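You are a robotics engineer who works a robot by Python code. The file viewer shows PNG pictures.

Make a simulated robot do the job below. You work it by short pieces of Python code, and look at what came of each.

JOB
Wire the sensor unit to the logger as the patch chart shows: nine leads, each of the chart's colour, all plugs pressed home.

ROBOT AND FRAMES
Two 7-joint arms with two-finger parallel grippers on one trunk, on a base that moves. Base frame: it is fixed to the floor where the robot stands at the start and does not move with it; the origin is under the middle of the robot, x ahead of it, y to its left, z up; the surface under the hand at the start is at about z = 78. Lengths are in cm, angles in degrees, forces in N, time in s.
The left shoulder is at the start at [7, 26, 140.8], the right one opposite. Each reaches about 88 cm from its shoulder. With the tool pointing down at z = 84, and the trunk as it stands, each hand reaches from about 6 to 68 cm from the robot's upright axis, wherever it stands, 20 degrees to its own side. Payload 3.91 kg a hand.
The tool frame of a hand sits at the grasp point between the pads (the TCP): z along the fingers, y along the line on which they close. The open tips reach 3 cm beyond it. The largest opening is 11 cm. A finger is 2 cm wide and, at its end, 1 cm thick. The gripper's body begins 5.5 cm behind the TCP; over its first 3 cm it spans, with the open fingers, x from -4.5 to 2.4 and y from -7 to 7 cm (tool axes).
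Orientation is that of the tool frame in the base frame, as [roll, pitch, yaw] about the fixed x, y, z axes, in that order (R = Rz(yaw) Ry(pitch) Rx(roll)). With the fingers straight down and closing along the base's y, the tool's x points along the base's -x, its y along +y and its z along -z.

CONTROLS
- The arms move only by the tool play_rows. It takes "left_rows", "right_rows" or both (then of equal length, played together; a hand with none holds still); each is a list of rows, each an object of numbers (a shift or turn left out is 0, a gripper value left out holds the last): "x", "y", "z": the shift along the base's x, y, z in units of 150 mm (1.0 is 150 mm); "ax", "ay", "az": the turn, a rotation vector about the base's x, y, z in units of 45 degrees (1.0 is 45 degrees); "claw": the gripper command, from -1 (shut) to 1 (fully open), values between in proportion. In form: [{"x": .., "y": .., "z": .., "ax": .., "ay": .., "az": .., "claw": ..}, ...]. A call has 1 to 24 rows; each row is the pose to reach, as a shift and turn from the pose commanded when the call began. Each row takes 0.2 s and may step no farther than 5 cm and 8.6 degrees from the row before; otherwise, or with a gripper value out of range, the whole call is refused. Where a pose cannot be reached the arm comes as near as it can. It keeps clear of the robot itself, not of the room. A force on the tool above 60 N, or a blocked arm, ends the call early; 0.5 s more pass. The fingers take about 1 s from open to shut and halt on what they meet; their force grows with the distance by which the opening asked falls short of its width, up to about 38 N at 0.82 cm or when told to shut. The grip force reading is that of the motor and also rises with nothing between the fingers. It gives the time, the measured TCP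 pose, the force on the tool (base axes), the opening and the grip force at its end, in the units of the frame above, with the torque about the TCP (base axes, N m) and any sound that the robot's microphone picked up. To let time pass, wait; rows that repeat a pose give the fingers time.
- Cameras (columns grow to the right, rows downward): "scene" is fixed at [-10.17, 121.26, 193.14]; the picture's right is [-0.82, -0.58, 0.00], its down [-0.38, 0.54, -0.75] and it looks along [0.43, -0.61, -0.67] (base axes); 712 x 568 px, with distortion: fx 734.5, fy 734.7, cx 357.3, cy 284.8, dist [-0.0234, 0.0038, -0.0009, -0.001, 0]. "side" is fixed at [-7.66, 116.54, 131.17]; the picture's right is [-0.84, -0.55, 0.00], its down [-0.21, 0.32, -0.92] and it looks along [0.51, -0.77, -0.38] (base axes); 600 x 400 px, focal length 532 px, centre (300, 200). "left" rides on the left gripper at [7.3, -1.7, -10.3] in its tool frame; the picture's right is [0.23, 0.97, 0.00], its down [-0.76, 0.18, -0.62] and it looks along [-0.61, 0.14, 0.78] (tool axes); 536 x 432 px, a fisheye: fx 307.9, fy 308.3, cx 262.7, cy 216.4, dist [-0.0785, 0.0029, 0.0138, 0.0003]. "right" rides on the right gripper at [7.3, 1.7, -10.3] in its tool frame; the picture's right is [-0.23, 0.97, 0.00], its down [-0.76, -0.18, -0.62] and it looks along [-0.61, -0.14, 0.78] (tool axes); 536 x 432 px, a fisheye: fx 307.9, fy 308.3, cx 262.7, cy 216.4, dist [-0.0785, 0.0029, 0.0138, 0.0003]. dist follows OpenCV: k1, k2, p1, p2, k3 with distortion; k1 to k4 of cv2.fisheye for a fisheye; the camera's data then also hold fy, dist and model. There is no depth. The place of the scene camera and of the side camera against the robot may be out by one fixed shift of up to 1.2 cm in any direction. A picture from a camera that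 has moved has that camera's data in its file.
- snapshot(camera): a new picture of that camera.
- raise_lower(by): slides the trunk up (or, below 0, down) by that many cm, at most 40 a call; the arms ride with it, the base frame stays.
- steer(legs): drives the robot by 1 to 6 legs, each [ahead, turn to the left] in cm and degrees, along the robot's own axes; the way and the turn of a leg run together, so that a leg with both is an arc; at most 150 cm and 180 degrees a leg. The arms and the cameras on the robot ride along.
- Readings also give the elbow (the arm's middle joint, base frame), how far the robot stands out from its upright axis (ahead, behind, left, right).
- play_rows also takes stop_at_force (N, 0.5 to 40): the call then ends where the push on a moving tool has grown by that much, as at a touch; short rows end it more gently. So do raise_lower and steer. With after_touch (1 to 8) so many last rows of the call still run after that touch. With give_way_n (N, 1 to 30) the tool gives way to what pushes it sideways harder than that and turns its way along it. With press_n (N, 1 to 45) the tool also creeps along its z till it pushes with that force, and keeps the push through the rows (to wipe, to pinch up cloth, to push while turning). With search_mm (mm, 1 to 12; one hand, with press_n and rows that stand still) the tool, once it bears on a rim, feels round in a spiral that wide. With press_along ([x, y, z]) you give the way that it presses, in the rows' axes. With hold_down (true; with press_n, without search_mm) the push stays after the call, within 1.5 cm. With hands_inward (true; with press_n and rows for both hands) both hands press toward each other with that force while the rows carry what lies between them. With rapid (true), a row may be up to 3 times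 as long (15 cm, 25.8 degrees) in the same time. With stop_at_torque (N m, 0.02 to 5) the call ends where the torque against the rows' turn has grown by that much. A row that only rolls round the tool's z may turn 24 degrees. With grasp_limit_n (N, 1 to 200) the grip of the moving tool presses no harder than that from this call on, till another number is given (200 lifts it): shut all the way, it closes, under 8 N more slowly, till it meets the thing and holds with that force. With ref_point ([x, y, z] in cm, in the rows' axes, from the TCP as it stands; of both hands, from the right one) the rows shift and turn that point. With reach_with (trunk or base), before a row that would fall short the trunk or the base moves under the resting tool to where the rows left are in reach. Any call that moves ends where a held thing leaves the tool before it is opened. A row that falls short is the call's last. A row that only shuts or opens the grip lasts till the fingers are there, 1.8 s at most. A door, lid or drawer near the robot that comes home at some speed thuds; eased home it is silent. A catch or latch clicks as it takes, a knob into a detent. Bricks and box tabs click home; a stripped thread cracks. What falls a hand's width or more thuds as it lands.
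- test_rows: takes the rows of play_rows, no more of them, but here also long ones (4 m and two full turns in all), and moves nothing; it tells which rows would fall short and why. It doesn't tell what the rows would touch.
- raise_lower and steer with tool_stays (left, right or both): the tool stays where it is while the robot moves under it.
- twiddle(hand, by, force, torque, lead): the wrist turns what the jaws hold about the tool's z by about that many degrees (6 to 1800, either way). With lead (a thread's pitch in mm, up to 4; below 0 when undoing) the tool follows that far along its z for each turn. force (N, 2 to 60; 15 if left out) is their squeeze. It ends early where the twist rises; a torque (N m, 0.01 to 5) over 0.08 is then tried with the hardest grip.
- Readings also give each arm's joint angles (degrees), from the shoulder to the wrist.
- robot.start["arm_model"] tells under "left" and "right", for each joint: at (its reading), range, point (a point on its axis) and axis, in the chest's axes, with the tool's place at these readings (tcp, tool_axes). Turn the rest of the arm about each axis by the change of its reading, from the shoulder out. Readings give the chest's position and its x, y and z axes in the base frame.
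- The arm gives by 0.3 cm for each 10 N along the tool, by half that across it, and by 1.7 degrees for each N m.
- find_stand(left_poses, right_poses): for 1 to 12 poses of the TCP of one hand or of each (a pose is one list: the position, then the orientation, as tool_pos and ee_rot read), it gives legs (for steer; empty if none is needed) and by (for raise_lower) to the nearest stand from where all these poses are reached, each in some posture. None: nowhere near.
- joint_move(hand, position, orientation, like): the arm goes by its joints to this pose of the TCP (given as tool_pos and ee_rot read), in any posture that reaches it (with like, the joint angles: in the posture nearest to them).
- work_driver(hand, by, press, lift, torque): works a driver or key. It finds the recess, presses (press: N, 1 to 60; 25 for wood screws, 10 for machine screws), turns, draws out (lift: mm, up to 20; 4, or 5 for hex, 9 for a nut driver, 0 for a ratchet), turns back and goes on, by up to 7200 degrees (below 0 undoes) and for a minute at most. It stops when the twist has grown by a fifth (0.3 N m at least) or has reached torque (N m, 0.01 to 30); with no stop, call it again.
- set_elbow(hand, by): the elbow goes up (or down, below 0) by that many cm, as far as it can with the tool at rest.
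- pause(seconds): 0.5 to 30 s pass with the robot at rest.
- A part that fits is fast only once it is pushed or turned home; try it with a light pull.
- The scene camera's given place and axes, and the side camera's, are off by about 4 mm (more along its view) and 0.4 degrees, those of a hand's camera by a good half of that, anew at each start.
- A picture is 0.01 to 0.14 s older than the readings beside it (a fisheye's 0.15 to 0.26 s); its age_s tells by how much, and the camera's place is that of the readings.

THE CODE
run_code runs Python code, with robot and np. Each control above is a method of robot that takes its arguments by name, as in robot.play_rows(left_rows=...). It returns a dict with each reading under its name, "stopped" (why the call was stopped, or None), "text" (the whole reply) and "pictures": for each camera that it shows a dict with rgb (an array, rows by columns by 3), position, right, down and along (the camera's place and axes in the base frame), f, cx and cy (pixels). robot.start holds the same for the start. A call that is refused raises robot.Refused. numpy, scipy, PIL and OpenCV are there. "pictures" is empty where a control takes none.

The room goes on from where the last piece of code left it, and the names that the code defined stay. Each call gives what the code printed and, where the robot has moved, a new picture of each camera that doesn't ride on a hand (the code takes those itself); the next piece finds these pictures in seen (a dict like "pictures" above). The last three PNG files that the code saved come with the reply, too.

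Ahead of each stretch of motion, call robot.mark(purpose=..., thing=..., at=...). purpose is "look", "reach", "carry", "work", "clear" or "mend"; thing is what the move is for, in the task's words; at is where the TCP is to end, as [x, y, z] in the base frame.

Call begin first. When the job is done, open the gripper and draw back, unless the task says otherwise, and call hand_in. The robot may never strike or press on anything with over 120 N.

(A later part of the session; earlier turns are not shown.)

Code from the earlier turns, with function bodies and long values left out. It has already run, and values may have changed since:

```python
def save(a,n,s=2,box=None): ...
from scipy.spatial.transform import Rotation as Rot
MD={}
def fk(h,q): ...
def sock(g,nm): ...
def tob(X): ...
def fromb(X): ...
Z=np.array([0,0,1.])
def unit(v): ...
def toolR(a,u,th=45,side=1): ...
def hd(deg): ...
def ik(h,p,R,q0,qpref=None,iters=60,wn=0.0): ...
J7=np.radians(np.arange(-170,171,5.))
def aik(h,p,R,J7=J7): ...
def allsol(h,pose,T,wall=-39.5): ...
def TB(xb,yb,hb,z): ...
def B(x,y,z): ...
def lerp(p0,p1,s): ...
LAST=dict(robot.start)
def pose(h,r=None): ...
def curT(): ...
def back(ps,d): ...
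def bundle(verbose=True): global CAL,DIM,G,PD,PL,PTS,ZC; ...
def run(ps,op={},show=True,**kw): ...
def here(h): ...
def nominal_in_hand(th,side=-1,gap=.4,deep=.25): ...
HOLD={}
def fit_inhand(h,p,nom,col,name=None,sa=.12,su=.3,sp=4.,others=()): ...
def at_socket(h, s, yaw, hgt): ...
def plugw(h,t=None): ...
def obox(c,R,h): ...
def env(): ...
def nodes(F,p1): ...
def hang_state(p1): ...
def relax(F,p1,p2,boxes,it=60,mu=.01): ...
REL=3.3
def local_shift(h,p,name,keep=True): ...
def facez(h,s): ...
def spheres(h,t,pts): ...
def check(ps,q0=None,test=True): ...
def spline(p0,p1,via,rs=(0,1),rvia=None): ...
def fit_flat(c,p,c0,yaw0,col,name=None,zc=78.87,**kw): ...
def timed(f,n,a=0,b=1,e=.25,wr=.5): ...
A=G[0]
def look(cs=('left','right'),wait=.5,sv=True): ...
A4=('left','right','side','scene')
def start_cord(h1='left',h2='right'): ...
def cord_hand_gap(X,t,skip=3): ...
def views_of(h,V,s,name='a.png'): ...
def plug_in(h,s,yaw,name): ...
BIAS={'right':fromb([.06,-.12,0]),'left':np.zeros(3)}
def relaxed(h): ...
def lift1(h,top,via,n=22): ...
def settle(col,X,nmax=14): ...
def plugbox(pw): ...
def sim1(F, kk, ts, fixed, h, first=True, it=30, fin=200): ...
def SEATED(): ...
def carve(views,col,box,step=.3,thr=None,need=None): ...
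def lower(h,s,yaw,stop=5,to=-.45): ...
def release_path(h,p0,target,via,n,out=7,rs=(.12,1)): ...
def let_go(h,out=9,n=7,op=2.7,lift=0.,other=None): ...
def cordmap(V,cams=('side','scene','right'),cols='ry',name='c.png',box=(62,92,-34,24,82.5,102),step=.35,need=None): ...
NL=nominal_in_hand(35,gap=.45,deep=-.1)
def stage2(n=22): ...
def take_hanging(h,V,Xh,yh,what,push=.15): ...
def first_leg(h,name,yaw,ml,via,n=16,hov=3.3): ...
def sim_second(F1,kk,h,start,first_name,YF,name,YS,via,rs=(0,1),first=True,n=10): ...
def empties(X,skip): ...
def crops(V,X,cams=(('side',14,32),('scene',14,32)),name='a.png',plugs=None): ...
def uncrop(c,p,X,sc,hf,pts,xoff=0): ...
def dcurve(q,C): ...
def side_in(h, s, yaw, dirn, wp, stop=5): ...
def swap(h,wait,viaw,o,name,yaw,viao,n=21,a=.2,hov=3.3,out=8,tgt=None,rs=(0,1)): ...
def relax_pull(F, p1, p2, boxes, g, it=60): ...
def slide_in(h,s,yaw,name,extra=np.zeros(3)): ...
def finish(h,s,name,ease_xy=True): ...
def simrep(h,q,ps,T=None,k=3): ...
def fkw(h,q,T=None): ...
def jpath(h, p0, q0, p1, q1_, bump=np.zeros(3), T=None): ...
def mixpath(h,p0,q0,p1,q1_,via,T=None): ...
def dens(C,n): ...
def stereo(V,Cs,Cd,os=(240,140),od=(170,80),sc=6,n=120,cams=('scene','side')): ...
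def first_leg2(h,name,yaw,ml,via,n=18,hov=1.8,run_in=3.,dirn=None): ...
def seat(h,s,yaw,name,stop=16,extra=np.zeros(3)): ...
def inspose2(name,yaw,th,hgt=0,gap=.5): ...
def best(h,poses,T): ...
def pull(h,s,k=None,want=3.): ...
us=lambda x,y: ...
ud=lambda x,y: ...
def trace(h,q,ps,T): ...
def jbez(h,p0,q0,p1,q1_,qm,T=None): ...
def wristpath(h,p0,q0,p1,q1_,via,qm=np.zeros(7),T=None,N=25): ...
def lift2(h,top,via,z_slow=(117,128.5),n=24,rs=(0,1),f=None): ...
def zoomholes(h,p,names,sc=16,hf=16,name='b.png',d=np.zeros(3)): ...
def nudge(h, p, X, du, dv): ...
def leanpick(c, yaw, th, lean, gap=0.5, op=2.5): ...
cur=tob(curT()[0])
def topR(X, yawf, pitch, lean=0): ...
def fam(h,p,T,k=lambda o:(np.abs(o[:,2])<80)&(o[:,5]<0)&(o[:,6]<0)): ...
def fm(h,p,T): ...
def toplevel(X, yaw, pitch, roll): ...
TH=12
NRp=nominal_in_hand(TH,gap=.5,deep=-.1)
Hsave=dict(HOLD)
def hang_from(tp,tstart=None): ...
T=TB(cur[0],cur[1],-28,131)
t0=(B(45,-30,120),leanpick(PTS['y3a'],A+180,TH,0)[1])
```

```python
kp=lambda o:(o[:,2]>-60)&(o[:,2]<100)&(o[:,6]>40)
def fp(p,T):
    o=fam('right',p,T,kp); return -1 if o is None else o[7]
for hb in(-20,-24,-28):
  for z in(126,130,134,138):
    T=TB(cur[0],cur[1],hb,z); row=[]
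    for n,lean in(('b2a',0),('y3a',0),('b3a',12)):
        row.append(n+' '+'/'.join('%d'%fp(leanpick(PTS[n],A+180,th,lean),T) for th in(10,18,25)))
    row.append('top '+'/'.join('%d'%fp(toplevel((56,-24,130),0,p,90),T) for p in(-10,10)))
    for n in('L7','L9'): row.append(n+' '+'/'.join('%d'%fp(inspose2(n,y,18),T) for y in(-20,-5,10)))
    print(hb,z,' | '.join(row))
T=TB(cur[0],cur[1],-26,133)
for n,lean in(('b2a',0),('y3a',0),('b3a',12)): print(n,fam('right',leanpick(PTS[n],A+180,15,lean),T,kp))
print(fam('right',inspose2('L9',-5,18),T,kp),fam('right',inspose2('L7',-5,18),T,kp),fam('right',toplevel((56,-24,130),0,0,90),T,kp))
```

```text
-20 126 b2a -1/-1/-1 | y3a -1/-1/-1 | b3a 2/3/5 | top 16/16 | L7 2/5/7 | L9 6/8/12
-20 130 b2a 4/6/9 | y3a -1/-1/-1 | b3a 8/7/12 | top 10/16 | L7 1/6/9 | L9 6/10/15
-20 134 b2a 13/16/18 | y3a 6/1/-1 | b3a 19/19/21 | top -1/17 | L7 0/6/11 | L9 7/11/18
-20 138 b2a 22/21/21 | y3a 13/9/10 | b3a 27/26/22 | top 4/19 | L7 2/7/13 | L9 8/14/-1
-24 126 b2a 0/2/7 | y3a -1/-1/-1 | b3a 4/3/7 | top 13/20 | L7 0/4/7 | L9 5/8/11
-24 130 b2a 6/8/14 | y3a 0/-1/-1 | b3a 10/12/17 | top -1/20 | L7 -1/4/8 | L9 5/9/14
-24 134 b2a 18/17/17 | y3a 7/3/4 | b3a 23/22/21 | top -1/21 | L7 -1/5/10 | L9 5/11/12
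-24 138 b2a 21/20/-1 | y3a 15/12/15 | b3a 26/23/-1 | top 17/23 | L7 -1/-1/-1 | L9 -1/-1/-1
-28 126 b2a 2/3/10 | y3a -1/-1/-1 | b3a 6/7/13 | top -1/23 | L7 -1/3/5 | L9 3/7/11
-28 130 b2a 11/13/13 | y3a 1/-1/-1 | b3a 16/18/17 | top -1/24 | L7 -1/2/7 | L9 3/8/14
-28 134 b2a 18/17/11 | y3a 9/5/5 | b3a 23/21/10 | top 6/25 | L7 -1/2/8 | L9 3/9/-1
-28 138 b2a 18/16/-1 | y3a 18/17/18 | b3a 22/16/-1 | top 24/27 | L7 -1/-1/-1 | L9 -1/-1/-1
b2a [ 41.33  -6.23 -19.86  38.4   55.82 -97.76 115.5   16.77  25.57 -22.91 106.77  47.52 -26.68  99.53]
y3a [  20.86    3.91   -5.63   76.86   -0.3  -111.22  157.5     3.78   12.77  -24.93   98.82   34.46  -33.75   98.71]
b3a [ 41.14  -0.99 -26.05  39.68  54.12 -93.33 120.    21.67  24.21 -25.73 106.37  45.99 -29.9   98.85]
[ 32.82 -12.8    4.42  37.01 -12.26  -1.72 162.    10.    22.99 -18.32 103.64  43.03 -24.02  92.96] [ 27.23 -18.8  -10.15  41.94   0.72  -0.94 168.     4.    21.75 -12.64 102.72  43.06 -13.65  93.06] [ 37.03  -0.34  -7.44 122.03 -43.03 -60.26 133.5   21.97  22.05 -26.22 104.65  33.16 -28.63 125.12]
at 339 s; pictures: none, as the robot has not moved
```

```python
for hb in(-16,-21,-27):
  for z in(127,132,137):
    T=TB(cur[0],cur[1],hb,z); row=[]
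    for n,lean in(('b2a',0),('y3a',0),('b3a',12)):
        row.append(n+' '+'/'.join('%d'%fp(leanpick(PTS[n],A+180,th,lean),T) for th in(20,27)))
    for n in('L7','L8','L9'): row.append(n+' '+'/'.join('%d'%fp(inspose2(n,y,25),T) for y in(10,20,32)))
    for n,ys in(('S4',(-35,-20)),('S6',(-45,-35)),('S8',(-45,-35))): row.append(n+' %d'%best('left',[inspose2(n,y,40) for y in ys],T)[1])
    print(hb,z,' | '.join(row))
# present branch, best posture whose wrist and elbow stay 7.5 cm off the wall
km=lambda o:(o[:,2]>-100)&(o[:,2]<60)&(o[:,6]<-60)&(o[:,12]>-38)&(o[:,9]>-37)
for hb in(-16,-22,-28):
  for z in(134,139,144):
    T=TB(cur[0],cur[1],hb,z); row=[]
    for n,lean in(('b2a',0),('y3a',8),('b3a',13)):
        v=[fam('right',leanpick(PTS[n],A+180+dy,15,lean),T,km) for dy in(-25,0,25)]
        row.append(n+' '+'/'.join('-' if o is None else '%d'%o[7] for o in v))
    print(hb,z,' | '.join(row))
```

```text
-16 127 b2a -1/-1 | y3a -1/-1 | b3a 3/5 | L7 8/9/13 | L8 10/11/17 | L9 12/15/22 | S4 41 | S6 24 | S8 -1
-16 132 b2a 5/11 | y3a -1/-1 | b3a 11/13 | L7 10/12/17 | L8 12/15/22 | L9 15/20/21 | S4 38 | S6 16 | S8 -1
-16 137 b2a 21/20 | y3a 5/4 | b3a 24/23 | L7 12/16/15 | L8 15/20/15 | L9 19/18/-1 | S4 33 | S6 -1 | S8 -1
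-21 127 b2a 1/6 | y3a -1/-1 | b3a 6/7 | L7 7/8/13 | L8 9/11/17 | L9 11/15/22 | S4 50 | S6 35 | S8 -1
-21 132 b2a 12/16 | y3a -1/-1 | b3a 15/18 | L7 9/11/17 | L8 11/15/16 | L9 14/20/15 | S4 47 | S6 30 | S8 -1
-21 137 b2a 20/18 | y3a 6/6 | b3a 25/16 | L7 11/15/-1 | L8 14/12/-1 | L9 18/-1/-1 | S4 42 | S6 17 | S8 -1
-27 127 b2a 8/9 | y3a -1/-1 | b3a 10/14 | L7 5/8/12 | L8 8/11/14 | L9 11/15/12 | S4 59 | S6 45 | S8 24
-27 132 b2a 15/15 | y3a 0/3 | b3a 19/19 | L7 7/10/7 | L8 10/14/-1 | L9 13/11/-1 | S4 56 | S6 42 | S8 -1
-27 137 b2a 16/-1 | y3a 13/18 | b3a 19/-1 | L7 8/-1/-1 | L8 -1/-1/-1 | L9 -1/-1/-1 | S4 52 | S6 36 | S8 -1
-16 134 b2a 7/7/7 | y3a 1/1/- | b3a 8/6/-
-16 139 b2a 21/26/17 | y3a 10/11/12 | b3a 10/12/16
-16 144 b2a 24/17/14 | y3a 22/27/21 | b3a 10/13/27
-22 134 b2a 12/15/14 | y3a 2/2/2 | b3a 10/7/9
-22 139 b2a 27/23/19 | y3a 12/14/14 | b3a 11/10/17
-22 144 b2a -/-/- | y3a 25/29/22 | b3a -/-/18
-28 134 b2a 20/22/17 | y3a 4/5/5 | b3a 10/7/11
-28 139 b2a 13/1/- | y3a 16/19/17 | b3a -/10/22
-28 144 b2a -/-/- | y3a 28/31/24 | b3a -/-/-
at 339 s; pictures: none, as the robot has not moved
```

```python
YL=-22; S_=sock(G,'L6'); d=hd(A+YL)
WR3=(B(59,-24,92),toolR(-Z,-hd(A+8),42,-1))
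ps,op=swap('right',WR3,[B(66,-25.5,96)],'left','L6',YL,[B(63.5,-12,108),B(63,-8.5,97),at_socket('left',S_-d*2.2,YL,3.6)[0]],a=.16,hov=2.6)
op['right']=[None]+[2.7]*23
print(np.array([np.r_[tob(a[0]),tob(b[0])] for a,b in zip(ps['right'],ps['left'])]).round(1)[1::2])
ok=check(ps)
```

```text
[[ 80.3 -26.3  89.6  67.9 -17.3 121.8]
 [ 80.3 -26.3  89.6  67.9 -17.3 121.8]
 [ 79.4 -26.2  90.3  67.6 -17.  121. ]
 [ 77.4 -26.   92.2  66.4 -15.7 117.6]
 [ 75.  -25.8  94.4  64.9 -14.1 113.3]
 [ 72.3 -25.7  95.8  63.7 -12.4 108.9]
 [ 69.2 -25.7  96.4  62.9 -10.6 104.5]
 [ 66.2 -25.5  96.   62.7  -9.1  99.9]
 [ 63.3 -25.1  94.9  63.4  -8.3  95. ]
 [ 60.8 -24.5  93.3  65.2  -8.7  90.4]
 [ 59.3 -24.1  92.2  67.9  -9.7  88.4]
 [ 59.  -24.   92.   68.5 -10.   88.1]]
sim left 24 q [  88.  -17. -147.   69.  -33.  -39.   -2.] err 0.0 marg 0 elb [ 49.  12. 124.] wall 26 chart 18 low 92
sim right 24 q [  25.   15.  -10.  100.  -57.  -57. -127.] err 0.0 marg 25 elb [ 19. -30.  95.] wall 9 chart 8 low 89
arm gap 4.4 at row 18
test: every row is in reach steps False
at 339 s; pictures: scene, side
```

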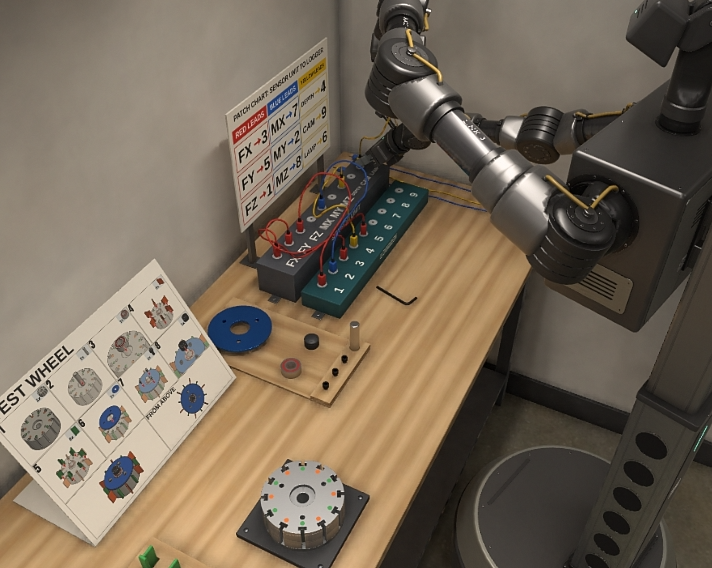

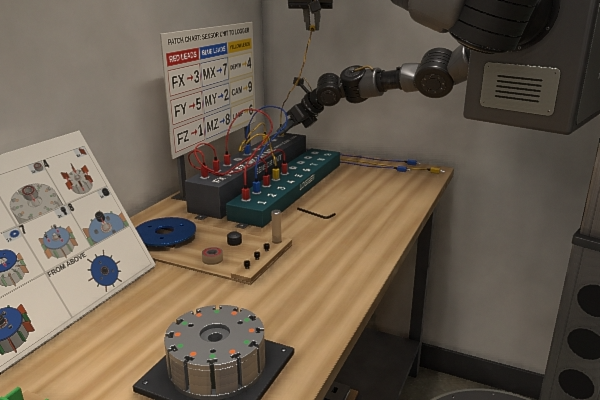

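```python
WR3=(B(57.5,-26.5,92),toolR(-Z,-hd(A+8),42,-1))
ps,op=swap('right',WR3,[B(66,-26.5,96)],'left','L6',YL,[B(63.5,-11,108),B(63,-8,97),at_socket('left',S_-d*2.2,YL,3.6)[0]],a=.08,hov=2.6)
op['right']=[None]+[2.7]*23
if check(ps):
    robot.mark(purpose='carry',thing='yellow lead plug to logger socket 6',at=at_socket('left',S_,YL,0)[0].tolist())
    r=run(ps,op)
    V=look(A4)
    HOLD['left']=fit_inhand('left',V['left'],NL,'y',sp=.5,sa=.2,su=.1)
    s=local_shift('left',V['left'],'L6')+BIAS['left']; print(facez('left',s)); views_of('left',V,s)
```

```text
sim left 24 q [  88.  -17. -147.   69.  -33.  -39.   -2.] err 0.0 marg 0 elb [ 49.  12. 124.] wall 26 chart 18 low 92
sim right 24 q [  23.   17.   -6.  101.  -62.  -55. -125.] err 0.0 marg 22 elb [ 17. -31.  95.] wall 7 chart 8 low 89
arm gap 5.6 at row 8
test: every row is in reach steps False
at 339 s; pictures: scene, side
```

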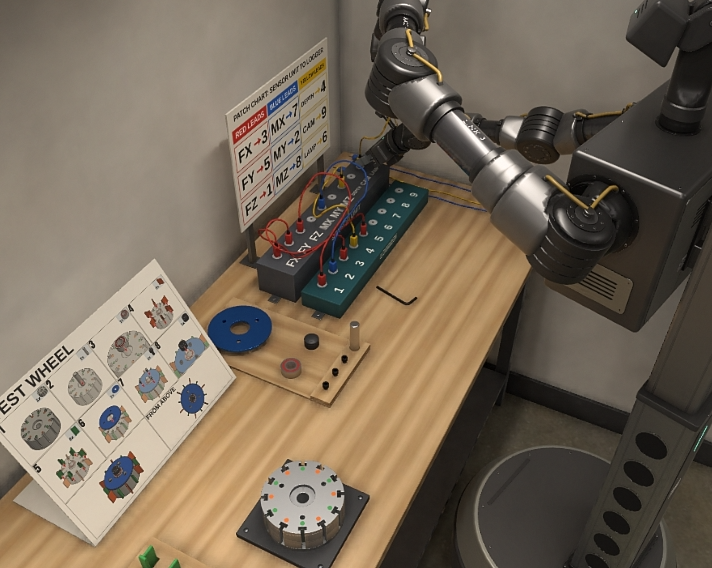

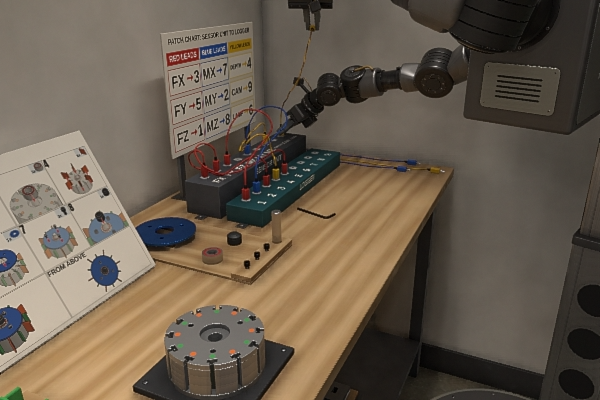

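```python
def maxstep(p0,ps):
    al=[p0]+list(ps); return max(np.linalg.norm(a[0]-b[0]) for a,b in zip(al,al[1:])),max(np.degrees(Rot.from_matrix(a[1]@b[1].T).magnitude()) for a,b in zip(al,al[1:]))
print(maxstep(here('left'),ps['left']),maxstep(here('right'),ps['right']))
t=at_socket('left',S_,YL,2.6)
ps['left']=timed(spline(here('left'),t,[B(63.5,-11,108),B(63,-8,97),at_socket('left',S_-d*2.2,YL,3.6)[0]]),24,.04,e=.17,wr=1.2)
print(maxstep(here('left'),ps['left']))
if check(ps):
    robot.mark(purpose='carry',thing='yellow lead plug to logger socket 6',at=at_socket('left',S_,YL,0)[0].tolist())
    r=run(ps,op)
    V=look(A4)
    HOLD['left']=fit_inhand('left',V['left'],NL,'y',sp=.5,sa=.2,su=.1)
    s=local_shift('left',V['left'],'L6')+BIAS['left']; print(facez('left',s)); views_of('left',V,s)
```

```text
(np.float64(2.362392844618613), np.float64(8.548296052129295)) (np.float64(1.7079458488725288), np.float64(1.1664932355250561))
(np.float64(2.153601350216727), np.float64(7.678672816178696))
sim left 24 q [  88.  -17. -147.   69.  -33.  -39.   -2.] err 0.0 marg 0 elb [ 49.  12. 124.] wall 26 chart 18 low 92
sim right 24 q [  23.   17.   -6.  101.  -62.  -55. -125.] err 0.0 marg 22 elb [ 17. -31.  95.] wall 7 chart 8 low 89
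arm gap 5.6 at row 8
test: every row is in reach steps True
t 344.4 stopped None chest [  4.16  10.74 127.51]
  right posB [ 57.28 -26.53  92.05] rot [-179.8, -48.0, 16.6] F [-0.3, 1.1, -0.1] open 2.69 gf 0.0 q [  22.   14.   -2.  101.  -65.  -56. -128.] elbB [ 18. -30.  95.]
  left posB [68.57 -9.77 88.29] rot [-179.8, -55.0, -13.7] F [-0.5, -0.8, -0.3] open 1.27 gf 38.2 q [  84.   -9. -133.   69.  -34.  -45.  -19.] elbB [ 51.  16. 121.]
  extra {"left joints allow a turn about the tool's z of": [170.0, -270.0], "right joints allow a turn about the tool's z of": [110.0, -70.0]}
inhand left da,du,pitch [ 0.02 -0.04  0.12] res px [ 0.2 -0.   0.4 -0.  -0.  -0.1  0.1] [-1, -1, 1, 1, 1, 1, 1]
local L6 [-0.03  0.07  0.05] [('L7', [0.0, -0.1]), ('L8', [-0.0, -0.2]), ('L9', [-0.1, -0.1]), ('S4', [0.3, 0.3]), ('S6', [0.1, 0.3]), ('S8', [-0.2, 0.1])]
[0.05 0.11 2.67]
at 345 s; pictures: scene, side, l.png, r.png, a.png
```

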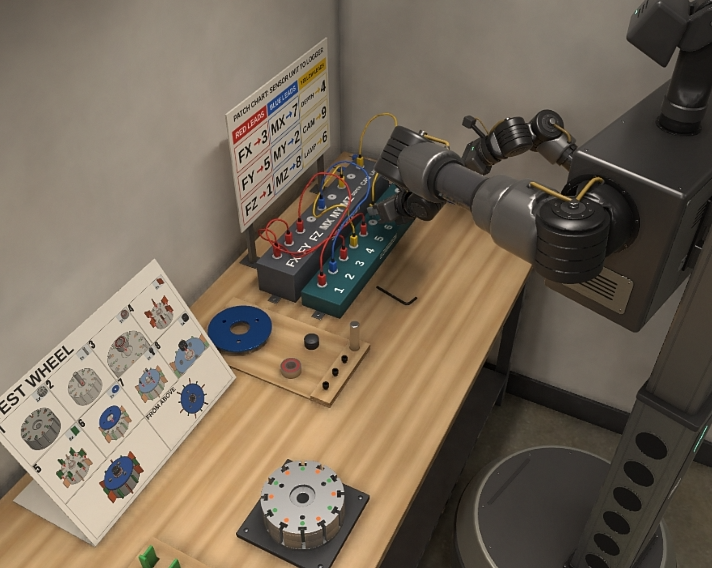

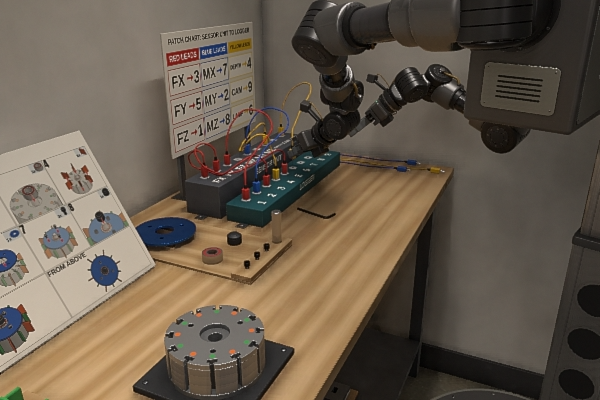

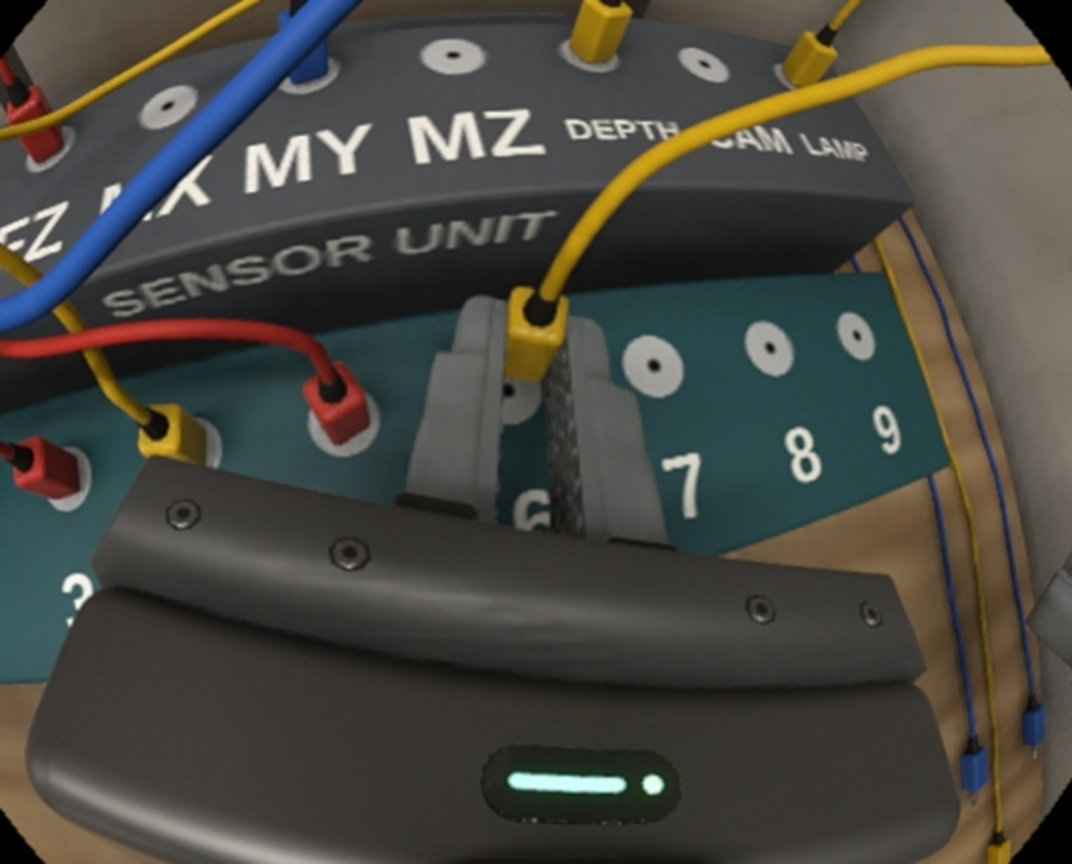

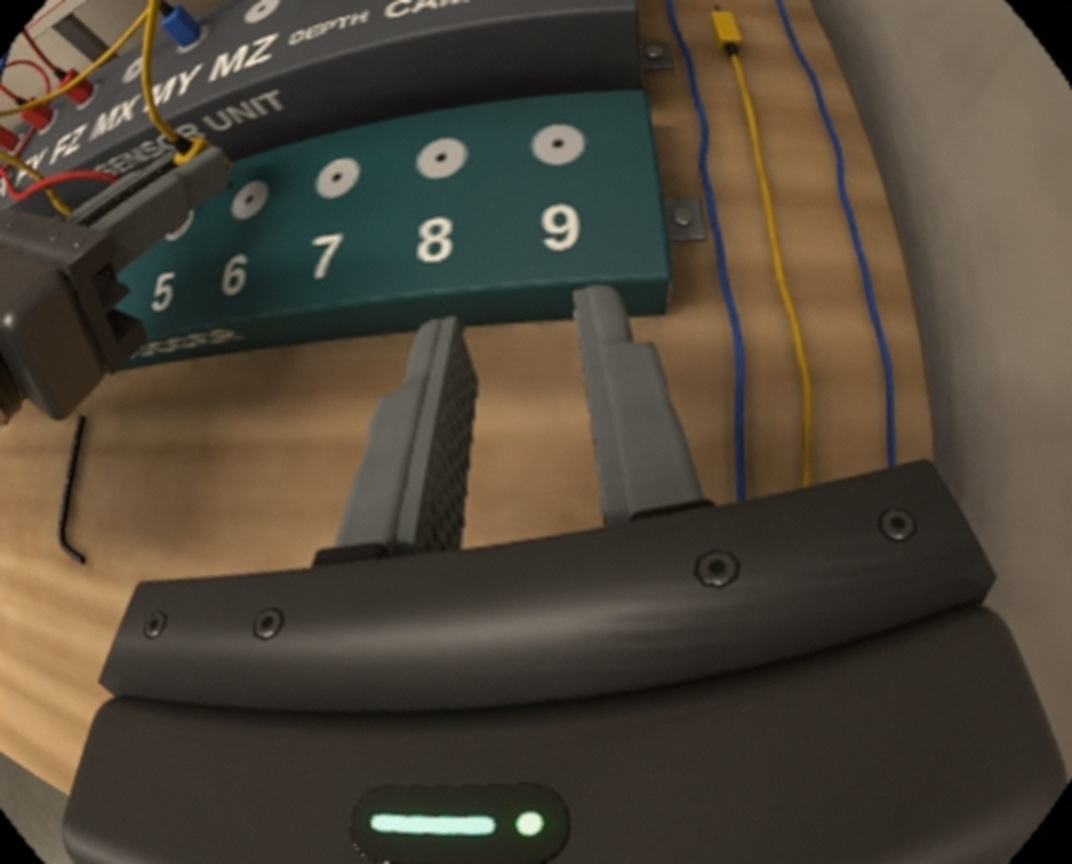

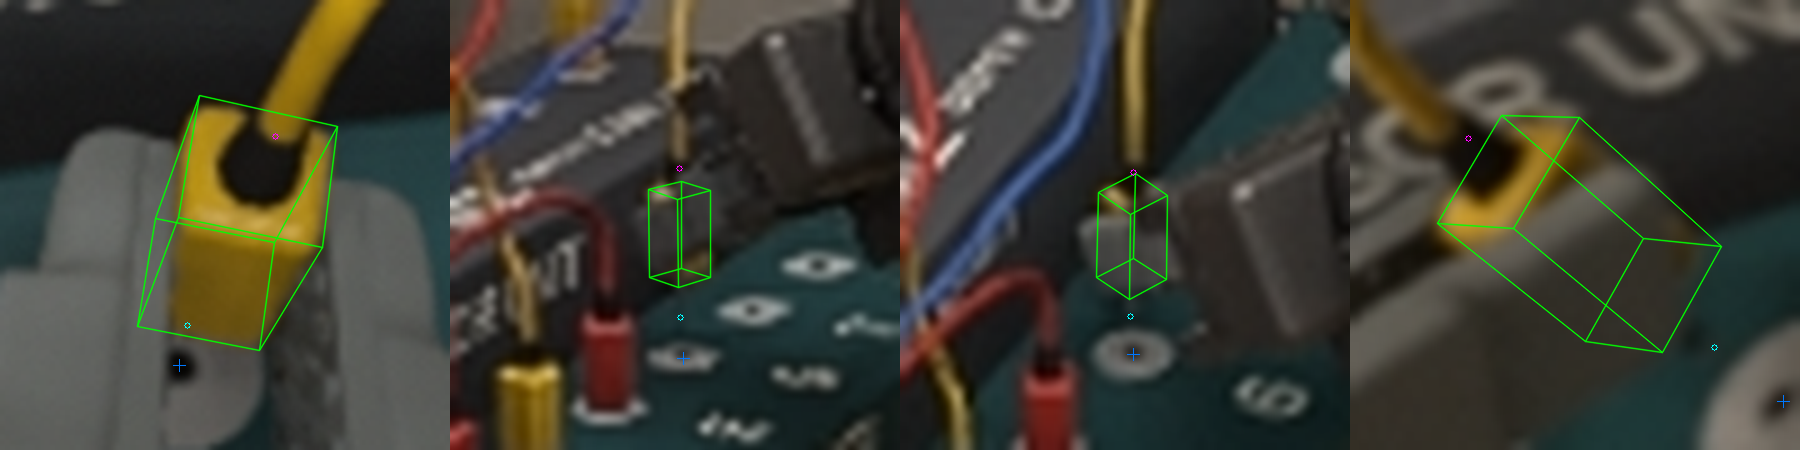

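```python
def near(h,s,yaw,z=1.62,k=.3):
    f=facez(h,s); off=fromb(np.array([f[0],f[1],0]))*(1-k)
    r=run({h:[at_socket(h,s+off,yaw,zz) for zz in(f[2]*.55+z*.45,f[2]*.15+z*.85,z)]},show=False); print('near',facez(h,s)); return r
robot.mark(purpose='work',thing='yellow lead plug in logger socket 6',at=at_socket('left',s,YL,0)[0].tolist())
near('left',s,YL)
ok=seat('left',s,YL,'L6',stop=14)
```

```text
near [0.06 0.02 1.7 ]
seat: face [ 0.14 -0.   -0.22] F [-1.9, 0.2, 3.6] heard snap | stopped in row 8 (left hand): the force on the tool changed by as much as was asked; the commanded pose now lies on the row's line, as far along as the tool got
pull: face [ 0.14 -0.01 -0.22] F [3.17, -1.01, -2.73] [3.0, -1.2, -2.8] heard None
held
at 349 s; pictures: scene, side
```

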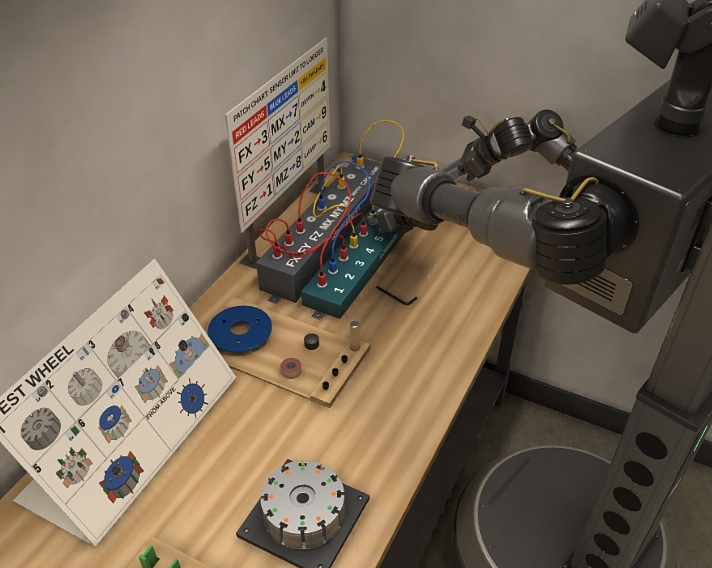

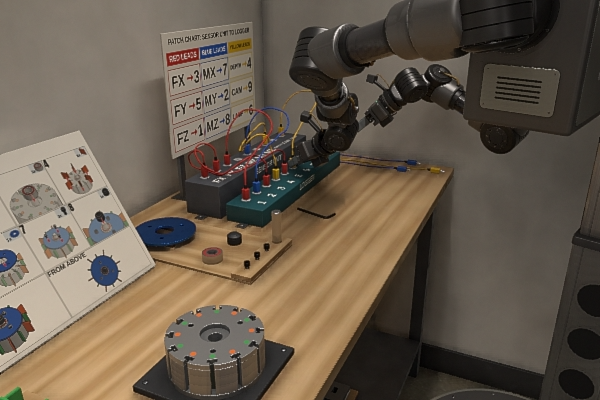

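```python
def simpath(h,q,poses,T):
    out=[]; rng0=MD[h]['rng'].copy()
    try:
        for p,R in poses:
            pl,Rl=T[1].T@(p-T[0]),T[1].T@R
            for m in(15,10,5,0):
                mm=np.array([m,m,m,min(m,8),m,m,m]); MD[h]['rng']=rng0+np.c_[mm,-mm]
                qs=np.clip(q,np.minimum(MD[h]['rng'][:,0],q+4),np.maximum(MD[h]['rng'][:,1],q-4)); MD[h]['rng']=np.c_[np.minimum(MD[h]['rng'][:,0],qs),np.maximum(MD[h]['rng'][:,1],qs)]
                q2,e=ik(h,pl,Rl,qs,iters=30)
                if e<.05 and (np.abs(q2-q).max()<28 or m==0): break
            MD[h]['rng']=rng0; q=q2; out.append((q.copy(),e,tob(fk(h,q)[2]@T[1].T+T[0])))
    finally: MD[h]['rng']=rng0
    return out
def show(h,q,ps,T,k=3):
    o=simpath(h,np.array(q,float),ps,T); r_=MD[h]['rng']
    for i in list(range(len(o)))[::-1][::k][::-1]:
        x=o[i]; sp=spheres(h,ps[i],x[2]); print(' ',i,tob(ps[i][0]).round(0),x[0].round(0).astype(int),'e%.1f m%d'%(x[1],np.minimum(x[0]-r_[:,0],r_[:,1]-x[0]).min()),'elb',x[2][3].round(0),'j5',x[2][4].round(0),'wall %.1f'%((sp[:,1]-sp[:,3]).min()+46))
    return o[-1][0]
def ride(t,dturn,dz,T=None):
    c=(T or curT())[0]; Q=Rot.from_euler('z',dturn,degrees=True).as_matrix(); return c+Q@(t[0]-c)+Z*dz,Q@t[1]
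cur=tob(curT()[0]); hb0=np.degrees(np.arctan2(curT()[1][1,0],curT()[1][0,0]))-A; print(cur,hb0)
TH=15; Thi=TB(cur[0],cur[1],-27.3,143)
r0=ride(pose('right'),-27.3-hb0,143-cur[2]); qr=np.array(LAST['right_joint angles'],float)
gy=leanpick(PTS['y3a'],A+180,TH,0); prey=back(gy,5)
print(fam('right',gy,Thi,km)); print(fam('right',prey,Thi,km))
ps=timed(spline(r0,prey,[B(43,-35,97)]),14); q=show('right',qr,ps,Thi); q=show('right',q,[lerp(prey,gy,.5),gy],Thi,1)
```

```text
[  4.38  10.77 127.26] -15.766162781322127
[  55.21    5.21  -98.28   17.54  -68.3    -3.76 -102.     15.54   25.94  -30.05  120.98   43.53  -37.01  107.19]
[ 60.63  12.76 -97.48  38.21 -74.03  -7.28 -90.     9.97  25.1  -35.23 124.22  44.92 -37.5  111.94]
  1 [ 48. -36. 107.] [  23   15   -2  100  -69  -58 -124] e0.0 m15 elb [ 10. -32. 111.] j5 [ 29. -41. 120.] wall 0.6
  4 [ 45. -35. 101.] [ 40  33 -44  95 -69 -45 -90] e0.0 m15 elb [ 10. -43. 119.] j5 [ 33. -40. 123.] wall -3.2
  7 [ 42. -35.  95.] [ 57  32 -77  83 -69 -29 -76] e0.0 m15 elb [ 16. -44. 125.] j5 [ 38. -39. 121.] wall -4.6
  10 [ 39. -36.  89.] [  64   21 -100   59  -69  -10  -78] e0.0 m15 elb [ 23. -40. 127.] j5 [ 43. -37. 115.] wall -0.2
  13 [ 38. -37.  86.] [  64   12 -110   43  -69    2  -83] e0.0 m15 elb [ 26. -36. 126.] j5 [ 45. -36. 112.] wall 1.9
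  0 [ 37. -37.  84.] [  61   10 -112   37  -66    4  -85] e0.0 m17 elb [ 26. -34. 124.] j5 [ 44. -36. 110.] wall 1.9
  1 [ 37. -37.  81.] [  58    7 -115   28  -64    8  -88] e0.0 m20 elb [ 26. -32. 122.] j5 [ 44. -35. 107.] wall 1.9
at 349 s; pictures: none, as the robot has not moved
```

```python
def sols_wall(p,T,h='right',k=lambda o:(o[:,2]>-147)&(o[:,2]<70)&(o[:,6]<0)):
    o=aik(h,T[1].T@(p[0]-T[0]),T[1].T@p[1]); o=o[k(o)]; out=[]
    for r_ in o:
        pts=tob(fk(h,r_[:7])[2]@T[1].T+T[0]); sp=spheres(h,p,pts); out.append(np.r_[r_[:8],(sp[7:,1]-sp[7:,3]).min()+46,pts[3],pts[4][1]])
    return np.array(out)
def listsol(p,T,step=3):
    o=sols_wall(p,T)
    if not len(o): print('none'); return
    o=o[np.lexsort((o[:,3],o[:,6]))]
    for r_ in o[::step]: print('  ',r_[:7].round(0).astype(int),'m%d wall %.1f'%(r_[7],r_[8]),r_[9:].round(0))
print(J7[:4])
for z in(139,143):
    Thi=TB(cur[0],cur[1],-27.3,z)
    for lean in(0,10):
        gy=leanpick(PTS['y3a'],A+180,TH,lean); print(z,lean); listsol(gy,Thi,4)
```

```text
[-2.97 -2.88 -2.79 -2.71]
139 0
   [  25    3    2   58  -39  -99 -171] m1 wall 3.5 [ 14. -26. 106. -38.]
   [  26    3    3   56  -46  -98 -165] m7 wall 2.7 [ 15. -27. 107. -39.]
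   [  28    4    3   54  -52  -97 -159] m13 wall 1.9 [ 15. -27. 107. -39.]
   [  29    5    3   51  -59  -96 -153] m18 wall 1.2 [ 16. -28. 108. -40.]
   [  31    5    1   48  -64  -94 -147] m19 wall 0.5 [ 16. -29. 108. -41.]
   [  33    6   -1   45  -69  -92 -141] m14 wall -0.2 [ 17. -30. 109. -41.]
   [  35    8   -5   42  -74  -88 -135] m10 wall -0.8 [ 18. -31. 110. -42.]
   [  37    9  -12   38  -77  -82 -129] m6 wall -1.3 [ 18. -32. 111. -42.]
   [  40   11  -21   36  -80  -74 -123] m4 wall -1.6 [ 19. -33. 112. -43.]
   [  43   12  -33   34  -81  -63 -117] m2 wall -1.5 [ 20. -34. 114. -43.]
   [  47   13  -46   34  -81  -51 -111] m2 wall -0.9 [ 21. -35. 115. -42.]
   [  50   14  -61   35  -81  -38 -105] m3 wall 0.0 [ 22. -35. 116. -41.]
   [ 54  15 -75  37 -79 -26 -99] m5 wall 1.3 [ 23. -36. 118. -40.]
   [ 57  15 -88  40 -76 -16 -93] m8 wall 2.6 [ 23. -36. 119. -39.]
   [  60   15 -100   43  -72   -6  -87] m11 wall 3.5 [ 24. -36. 120. -37.]
   [  63   14 -111   46  -68    1  -81] m16 wall 3.3 [ 25. -36. 121. -36.]
   [  66   13 -121   49  -62    8  -75] m21 wall 3.3 [ 26. -36. 123. -36.]
   [  69   12 -130   52  -56   13  -69] m17 wall 3.5 [ 27. -36. 124. -35.]
   [  72   11 -138   55  -50   17  -63] m8 wall 3.8 [ 27. -36. 125. -34.]
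   [  74    9 -146   57  -43   21  -57] m0 wall 4.2 [ 28. -35. 126. -34.]
139 10
   [  22    6  -13   66  -26  -99 -171] m1 wall 7.3 [ 12. -26. 105. -34.]
   [  23    6  -11   64  -34  -99 -165] m7 wall 6.6 [ 13. -26. 105. -35.]
   [  24    6  -10   63  -41  -98 -159] m13 wall 5.8 [ 13. -27. 106. -35.]
   [  25    6   -9   61  -48  -98 -153] m17 wall 5.1 [ 14. -27. 106. -36.]
   [  26    6   -8   59  -54  -97 -147] m17 wall 4.4 [ 14. -27. 107. -37.]
   [  28    6   -8   56  -61  -96 -141] m18 wall 3.7 [ 15. -28. 107. -37.]
   [  29    6   -9   53  -66  -95 -135] m17 wall 3.1 [ 16. -29. 108. -38.]
   [  31    7  -11   51  -72  -93 -129] m12 wall 2.6 [ 16. -29. 108. -39.]
   [  33    8  -15   48  -76  -90 -123] m7 wall 2.2 [ 17. -30. 109. -39.]
   [  36    9  -20   45  -80  -85 -117] m4 wall 1.9 [ 18. -31. 110. -39.]
   [  38   10  -28   43  -82  -78 -111] m1 wall 1.8 [ 19. -32. 111. -39.]
   [  41   12  -38   42  -84  -70 -105] m0 wall 2.0 [ 20. -33. 113. -39.]
   [ 45  13 -50  42 -84 -59 -99] m0 wall 2.6 [ 21. -34. 114. -39.]
   [ 49  14 -64  43 -83 -47 -93] m1 wall 3.7 [ 22. -35. 116. -38.]
   [ 53  14 -78  44 -81 -35 -87] m3 wall 4.6 [ 23. -35. 117. -36.]
   [ 57  14 -92  47 -77 -24 -81] m6 wall 4.3 [ 24. -36. 119. -35.]
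   [  61   13 -105   50  -73  -15  -75] m10 wall 4.1 [ 25. -36. 120. -33.]
   [  65   12 -117   53  -68   -6  -69] m15 wall 4.3 [ 26. -36. 122. -32.]
   [  68   10 -127   55  -63    1  -63] m19 wall 4.7 [ 27. -35. 123. -31.]
   [  71    8 -137   58  -56    7  -57] m10 wall 5.3 [ 28. -35. 125. -31.]
   [  74    6 -146   60  -50   11  -51] m1 wall 6.1 [ 29. -34. 126. -30.]
143 0
   [  28    5   -6   47  -34  -88 -171] m1 wall 3.5 [ 15. -28. 111. -38.]
   [  29    6   -7   45  -40  -86 -165] m7 wall 2.7 [ 16. -28. 112. -39.]
   [  31    7   -9   42  -46  -84 -159] m13 wall 1.9 [ 16. -29. 112. -39.]
   [  33    8  -12   39  -51  -81 -153] m19 wall 1.2 [ 17. -30. 113. -40.]
   [  35    9  -16   36  -56  -77 -147] m25 wall 0.6 [ 18. -31. 114. -41.]
   [  38   10  -22   32  -60  -72 -141] m23 wall 0.0 [ 19. -32. 115. -41.]
   [  41   10  -30   28  -64  -64 -135] m20 wall -0.3 [ 20. -32. 117. -41.]
   [  45   10  -41   23  -66  -54 -129] m17 wall -0.2 [ 22. -33. 118. -41.]
   [  49    9  -55   19  -68  -42 -123] m16 wall 0.3 [ 23. -32. 119. -41.]
   [  54    1  -84    3  -68  -13 -117] m0 wall 3.1 [ 27. -27. 121. -38.]
   [  54    1  -88    4  -68   -9 -114] m2 wall 3.5 [ 27. -27. 121. -38.]
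   [  54    0  -94    5  -68   -4 -111] m2 wall 4.1 [ 27. -27. 121. -37.]
   [  54   -1 -102    4  -68    2 -108] m1 wall 4.2 [ 27. -26. 120. -36.]
   [  55    5  -94   15  -69   -7 -105] m13 wall 3.8 [ 26. -30. 121. -37.]
   [  56    6 -102   20  -68   -1  -99] m16 wall 4.2 [ 26. -30. 121. -37.]
   [  57    6 -110   24  -66    4  -93] m18 wall 4.2 [ 26. -31. 122. -36.]
   [  59    7 -117   29  -63    9  -87] m21 wall 4.2 [ 26. -32. 122. -35.]
   [  60    7 -124   33  -59   14  -81] m22 wall 4.2 [ 26. -32. 123. -35.]
   [  62    7 -131   36  -55   18  -75] m15 wall 4.2 [ 26. -32. 124. -34.]
   [  64    7 -138   40  -50   21  -69] m8 wall 4.2 [ 27. -33. 124. -34.]
   [  66    6 -145   43  -45   24  -63] m2 wall 4.2 [ 27. -33. 125. -34.]
143 10
   [  24    7  -18   56  -22  -90 -171] m1 wall 7.5 [ 13. -27. 110. -34.]
   [  25    7  -18   54  -29  -89 -165] m7 wall 6.8 [ 14. -27. 110. -34.]
   [  26    7  -18   53  -35  -88 -159] m13 wall 6.0 [ 14. -28. 111. -35.]
   [  28    8  -19   51  -41  -87 -153] m19 wall 5.3 [ 15. -28. 111. -36.]
   [  29    8  -20   49  -47  -85 -147] m25 wall 4.6 [ 15. -29. 112. -37.]
   [  31    9  -23   46  -52  -83 -141] m31 wall 4.0 [ 16. -30. 112. -37.]
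   [  33    9  -26   43  -57  -80 -135] m26 wall 3.5 [ 17. -30. 113. -38.]
   [  36   10  -31   40  -61  -75 -129] m22 wall 3.2 [ 18. -31. 114. -38.]
   [  38   10  -37   38  -65  -70 -123] m19 wall 3.0 [ 19. -32. 115. -38.]
   [  41   11  -45   35  -68  -63 -117] m16 wall 3.0 [ 20. -32. 116. -38.]
   [  45   11  -54   33  -70  -55 -111] m14 wall 3.4 [ 21. -32. 117. -38.]
   [  48   10  -65   31  -71  -45 -105] m13 wall 4.1 [ 22. -32. 119. -37.]
   [ 51  10 -77  31 -71 -36 -99] m12 wall 5.1 [ 23. -32. 120. -36.]
   [ 53   9 -89  32 -71 -26 -93] m13 wall 6.2 [ 24. -32. 120. -35.]
   [  56    8 -100   34  -69  -17  -87] m14 wall 7.4 [ 25. -32. 121. -34.]
   [  58    8 -110   36  -67   -9  -81] m17 wall 7.8 [ 26. -32. 122. -33.]
   [  60    7 -119   39  -64   -2  -75] m20 wall 7.9 [ 26. -32. 123. -32.]
   [  62    6 -128   41  -60    4  -69] m18 wall 7.9 [ 27. -32. 124. -31.]
   [  64    5 -136   44  -55    9  -63] m10 wall 7.9 [ 28. -32. 125. -30.]
   [  66    3 -144   47  -50   13  -57] m2 wall 7.9 [ 28. -31. 125. -30.]
at 349 s; pictures: none, as the robot has not moved
```

```python
def pick_q(p,T,q7):
    o=sols_wall(p,T); o=o[o[:,7]>8]; return o[np.argmin(np.abs(o[:,6]-q7))][:7]
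for nm,z,lean in(('b2a',138,4),('y3a',143,10)):
    Thi=TB(cur[0],cur[1],-27.3,z); gy=leanpick(PTS[nm],A+180,TH,lean); print(nm); listsol(gy,Thi,6)
    print(' F2 lift'); q=pick_q(gy,Thi,-70); y0=tob(gy[0])[1]
    top=topR((52,-20,131),-25,10)
    ps=timed(spline(gy,top,[B(tob(gy[0])[0]+2,y0+2.5,95),B(49,y0+8,113)]),16); show('right',q,ps,Thi)
    print(' F1 lift'); q=pick_q(gy,Thi,-150); top=toplevel((57,-18,129),-10,10,-90); qt=fam('right',top,Thi,lambda o:(np.abs(o[:,2])<45))[:7]
    ps=timed(wristpath('right',gy,q,top,qt,[B(tob(gy[0])[0]+4,y0+2.5,95),B(53,y0+8,113)],T=Thi),22); show('right',q,ps,Thi,4)
```

```text
b2a
   [  40   -1  -15   35  -25  -88 -171] m1 wall 8.0 [ 23. -26. 111. -33.]
   [  43   -1  -16   31  -34  -85 -162] m10 wall 6.8 [ 24. -27. 112. -34.]
   [  47    0  -21   23  -42  -79 -153] m19 wall 5.8 [ 26. -28. 114. -35.]
 F2 lift
  0 [ 46. -33.  82.] [  51   -1  -26   16  -47  -73 -147] e0.0 m13 elb [ 27. -28. 116.] j5 [ 46. -36. 104.] wall 5.3
  3 [ 47. -32.  90.] [  45   -3    2   40  -74 -102 -127] e0.0 m10 elb [ 25. -27. 113.] j5 [ 46. -37. 108.] wall 4.5
  6 [ 48. -29. 102.] [  64   -8   16   16  -84 -115 -108] e5.2 m0 elb [ 32. -28. 124.] j5 [ 53. -36. 117.] wall 5.5
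  9 [ 49. -25. 115.] [  81  -11   19    2  -84 -115  -95] e8.6 m0 elb [ 35. -27. 135.] j5 [ 57. -32. 129.] wall 8.8
  12 [ 51. -21. 127.] [  93  -16   23    2  -84 -115  -85] e10.1 m0 elb [ 35. -24. 143.] j5 [ 58. -28. 141.] wall 13.1
  15 [ 52. -20. 131.] [  97  -17   24    2  -84 -115  -81] e10.0 m0 elb [ 35. -23. 145.] j5 [ 58. -26. 146.] wall 14.8
 F1 lift
  1 [ 46. -33.  82.] [  50   -1  -22   17  -44  -77 -149] e0.0 m15 elb [ 27. -28. 116.] j5 [ 46. -36. 104.] wall 5.6
  5 [ 49. -32.  90.] [ 55   0 -25  27 -79 -79 -95] e0.0 m4 elb [ 28. -29. 118.] j5 [ 49. -36. 111.] wall 5.0
  9 [ 50. -31.  94.] [  31   25  -45   94  -36  -63 -110] e0.0 m47 elb [ 10. -37. 109.] j5 [ 33. -33. 111.] wall 2.7
  13 [ 52. -27. 109.] [  26   25  -47  114    7  -55 -109] e0.0 m30 elb [  8. -36. 107.] j5 [ 28. -27. 113.] wall 4.0
  17 [ 56. -21. 124.] [  25    6  -43  118   27  -44 -102] e0.0 m26 elb [ 14. -26. 105.] j5 [ 32. -17. 117.] wall 14.3
  21 [ 57. -18. 129.] [ 27  -2 -42 116  32 -39 -98] e0.0 m20 elb [ 17. -21. 105.] j5 [ 34. -13. 120.] wall 18.9
y3a
   [  24    7  -18   56  -22  -90 -171] m1 wall 7.5 [ 13. -27. 110. -34.]
   [  26    7  -18   54  -32  -89 -162] m10 wall 6.4 [ 14. -28. 110. -35.]
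   [  28    8  -19   51  -41  -87 -153] m19 wall 5.3 [ 15. -28. 111. -36.]
   [  30    9  -21   47  -50  -84 -144] m28 wall 4.3 [ 16. -29. 112. -37.]
   [  33    9  -26   43  -57  -80 -135] m26 wall 3.5 [ 17. -30. 113. -38.]
   [  37   10  -33   39  -63  -73 -126] m20 wall 3.0 [ 18. -31. 115. -38.]
   [  41   11  -45   35  -68  -63 -117] m16 wall 3.0 [ 20. -32. 116. -38.]
   [  46   11  -60   32  -70  -50 -108] m13 wall 3.7 [ 22. -32. 118. -37.]
   [ 51  10 -77  31 -71 -36 -99] m12 wall 5.1 [ 23. -32. 120. -36.]
   [ 54   9 -94  33 -70 -21 -90] m14 wall 6.8 [ 25. -32. 121. -34.]
   [  58    8 -110   36  -67   -9  -81] m17 wall 7.8 [ 26. -32. 122. -33.]
   [  61    6 -124   40  -62    1  -72] m22 wall 7.9 [ 27. -32. 123. -31.]
   [  64    5 -136   44  -55    9  -63] m10 wall 7.9 [ 28. -32. 125. -30.]
 F2 lift
  0 [ 37. -36.  82.] [  62    7 -126   42  -61    2  -70] e0.0 m21 elb [ 27. -32. 124.] j5 [ 44. -31. 107.] wall 3.8
  3 [ 38. -34.  91.] [  72   17 -117   70  -68   -7  -55] e0.0 m15 elb [ 26. -39. 130.] j5 [ 43. -31. 117.] wall 0.9
  6 [ 43. -31. 103.] [  89   16 -119   84  -69    0  -37] e0.0 m15 elb [ 28. -40. 141.] j5 [ 45. -29. 129.] wall 0.3
  9 [ 50. -27. 114.] [ 102   10 -117   84  -69   10  -26] e0.0 m15 elb [ 30. -36. 149.] j5 [ 48. -24. 141.] wall 3.7
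  12 [ 52. -22. 127.] [ 116    6 -114   89  -69   18  -12] e0.0 m15 elb [ 29. -33. 158.] j5 [ 47. -19. 152.] wall 7.1
  15 [ 52. -20. 131.] [ 121    5 -113   90  -69   21   -8] e0.0 m15 elb [ 28. -31. 161.] j5 [ 46. -17. 156.] wall 8.6
 F1 lift
  1 [ 37. -36.  82.] [  27    9  -19   54  -45  -86 -149] e0.0 m23 elb [ 14. -29. 111.] j5 [ 35. -36. 103.] wall 4.0
  5 [ 39. -34.  90.] [  14   19  -24   92  -38  -77 -135] e0.0 m37 elb [  4. -31. 109.] j5 [ 27. -33. 109.] wall 6.3
  9 [ 45. -32. 102.] [  12   21  -27  109  -15  -64 -125] e0.0 m34 elb [  2. -31. 109.] j5 [ 25. -30. 113.] wall 8.6
  13 [ 53. -28. 113.] [  14    9  -25  111    2  -50 -118] e0.0 m31 elb [  7. -25. 107.] j5 [ 29. -25. 116.] wall 10.6
  17 [ 56. -21. 125.] [  14   -7  -25  113    9  -35 -107] e0.0 m15 elb [ 12. -16. 107.] j5 [ 32. -16. 119.] wall 16.9
  21 [ 57. -18. 129.] [  16   -8  -32  113   18  -30 -100] e0.0 m15 elb [ 13. -15. 108.] j5 [ 33. -13. 121.] wall 19.9
at 349 s; pictures: none, as the robot has not moved
```

```python
def leave(h,wait,via=(),n=13,op=(2.7,4.2),out=8):
    p0=relaxed(h); f=spline(p0,wait,[back(p0,out*.5)[0],back(p0,out)[0]]+list(via),rs=(.25,1))
    ps=[p0,p0,p0]+timed(f,n,e=.28); return ps,[None]+[op[0]]*7+list(np.linspace(op[0],op[1],len(ps)-8))
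WL=(B(56,5,95),toolR(-Z,-hd(A-18),40,-1))
psl,opl=leave('left',WL,n=12)
if check({'left':psl}):
    robot.mark(purpose='clear',thing='yellow lead plug in logger socket 6',at=WL[0].tolist())
    r=run({'left':psl},{'left':opl})
    V=look(A4)
    for n,col in(('y3a','y'),('b2a','b'),('b3a','b')):
        for c in('side',):
            try: fit_flat(c,V[c],PTS[n],A+180,col,None,zc=78.8)
            except Exception as e: print(n,c,e)
    save(V['scene']['rgb'],'sc.png',6,(240,100,460,320)); save(V['side']['rgb'],'sd.png',6,(170,70,360,240))
```

```text
sim left 15 q [ 25.   8. -34. 119. -67. -97. -80.] err 0.0 marg 15 elb [36. 33. 94.] wall 31 chart 20 low 88
arm gap 8.3 at row 6
test: every row is in reach steps True
t 353.5 stopped None chest [  4.2   10.72 127.64]
  left posB [55.9   5.02 95.05] rot [179.9, -50.0, -9.7] F [0.0, 0.0, 1.7] open 4.16 gf 0.2 q [  96.   -6. -132.  118.  -83.  -56.   46.] elbB [ 52.  18. 130.]
  extra {"left joints allow a turn about the tool's z of": [220.0, -120.0]}
flat [ 36.04 -36.13  78.8 ] yawB 179.5 res 0.58
flat [ 45.37 -33.62  78.8 ] yawB 178.7 res 0.29
flat [ 44.29 -41.12  78.8 ] yawB 178.5 res 0.41
at 354 s; pictures: scene, side, r.png, sc.png, sd.png
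```

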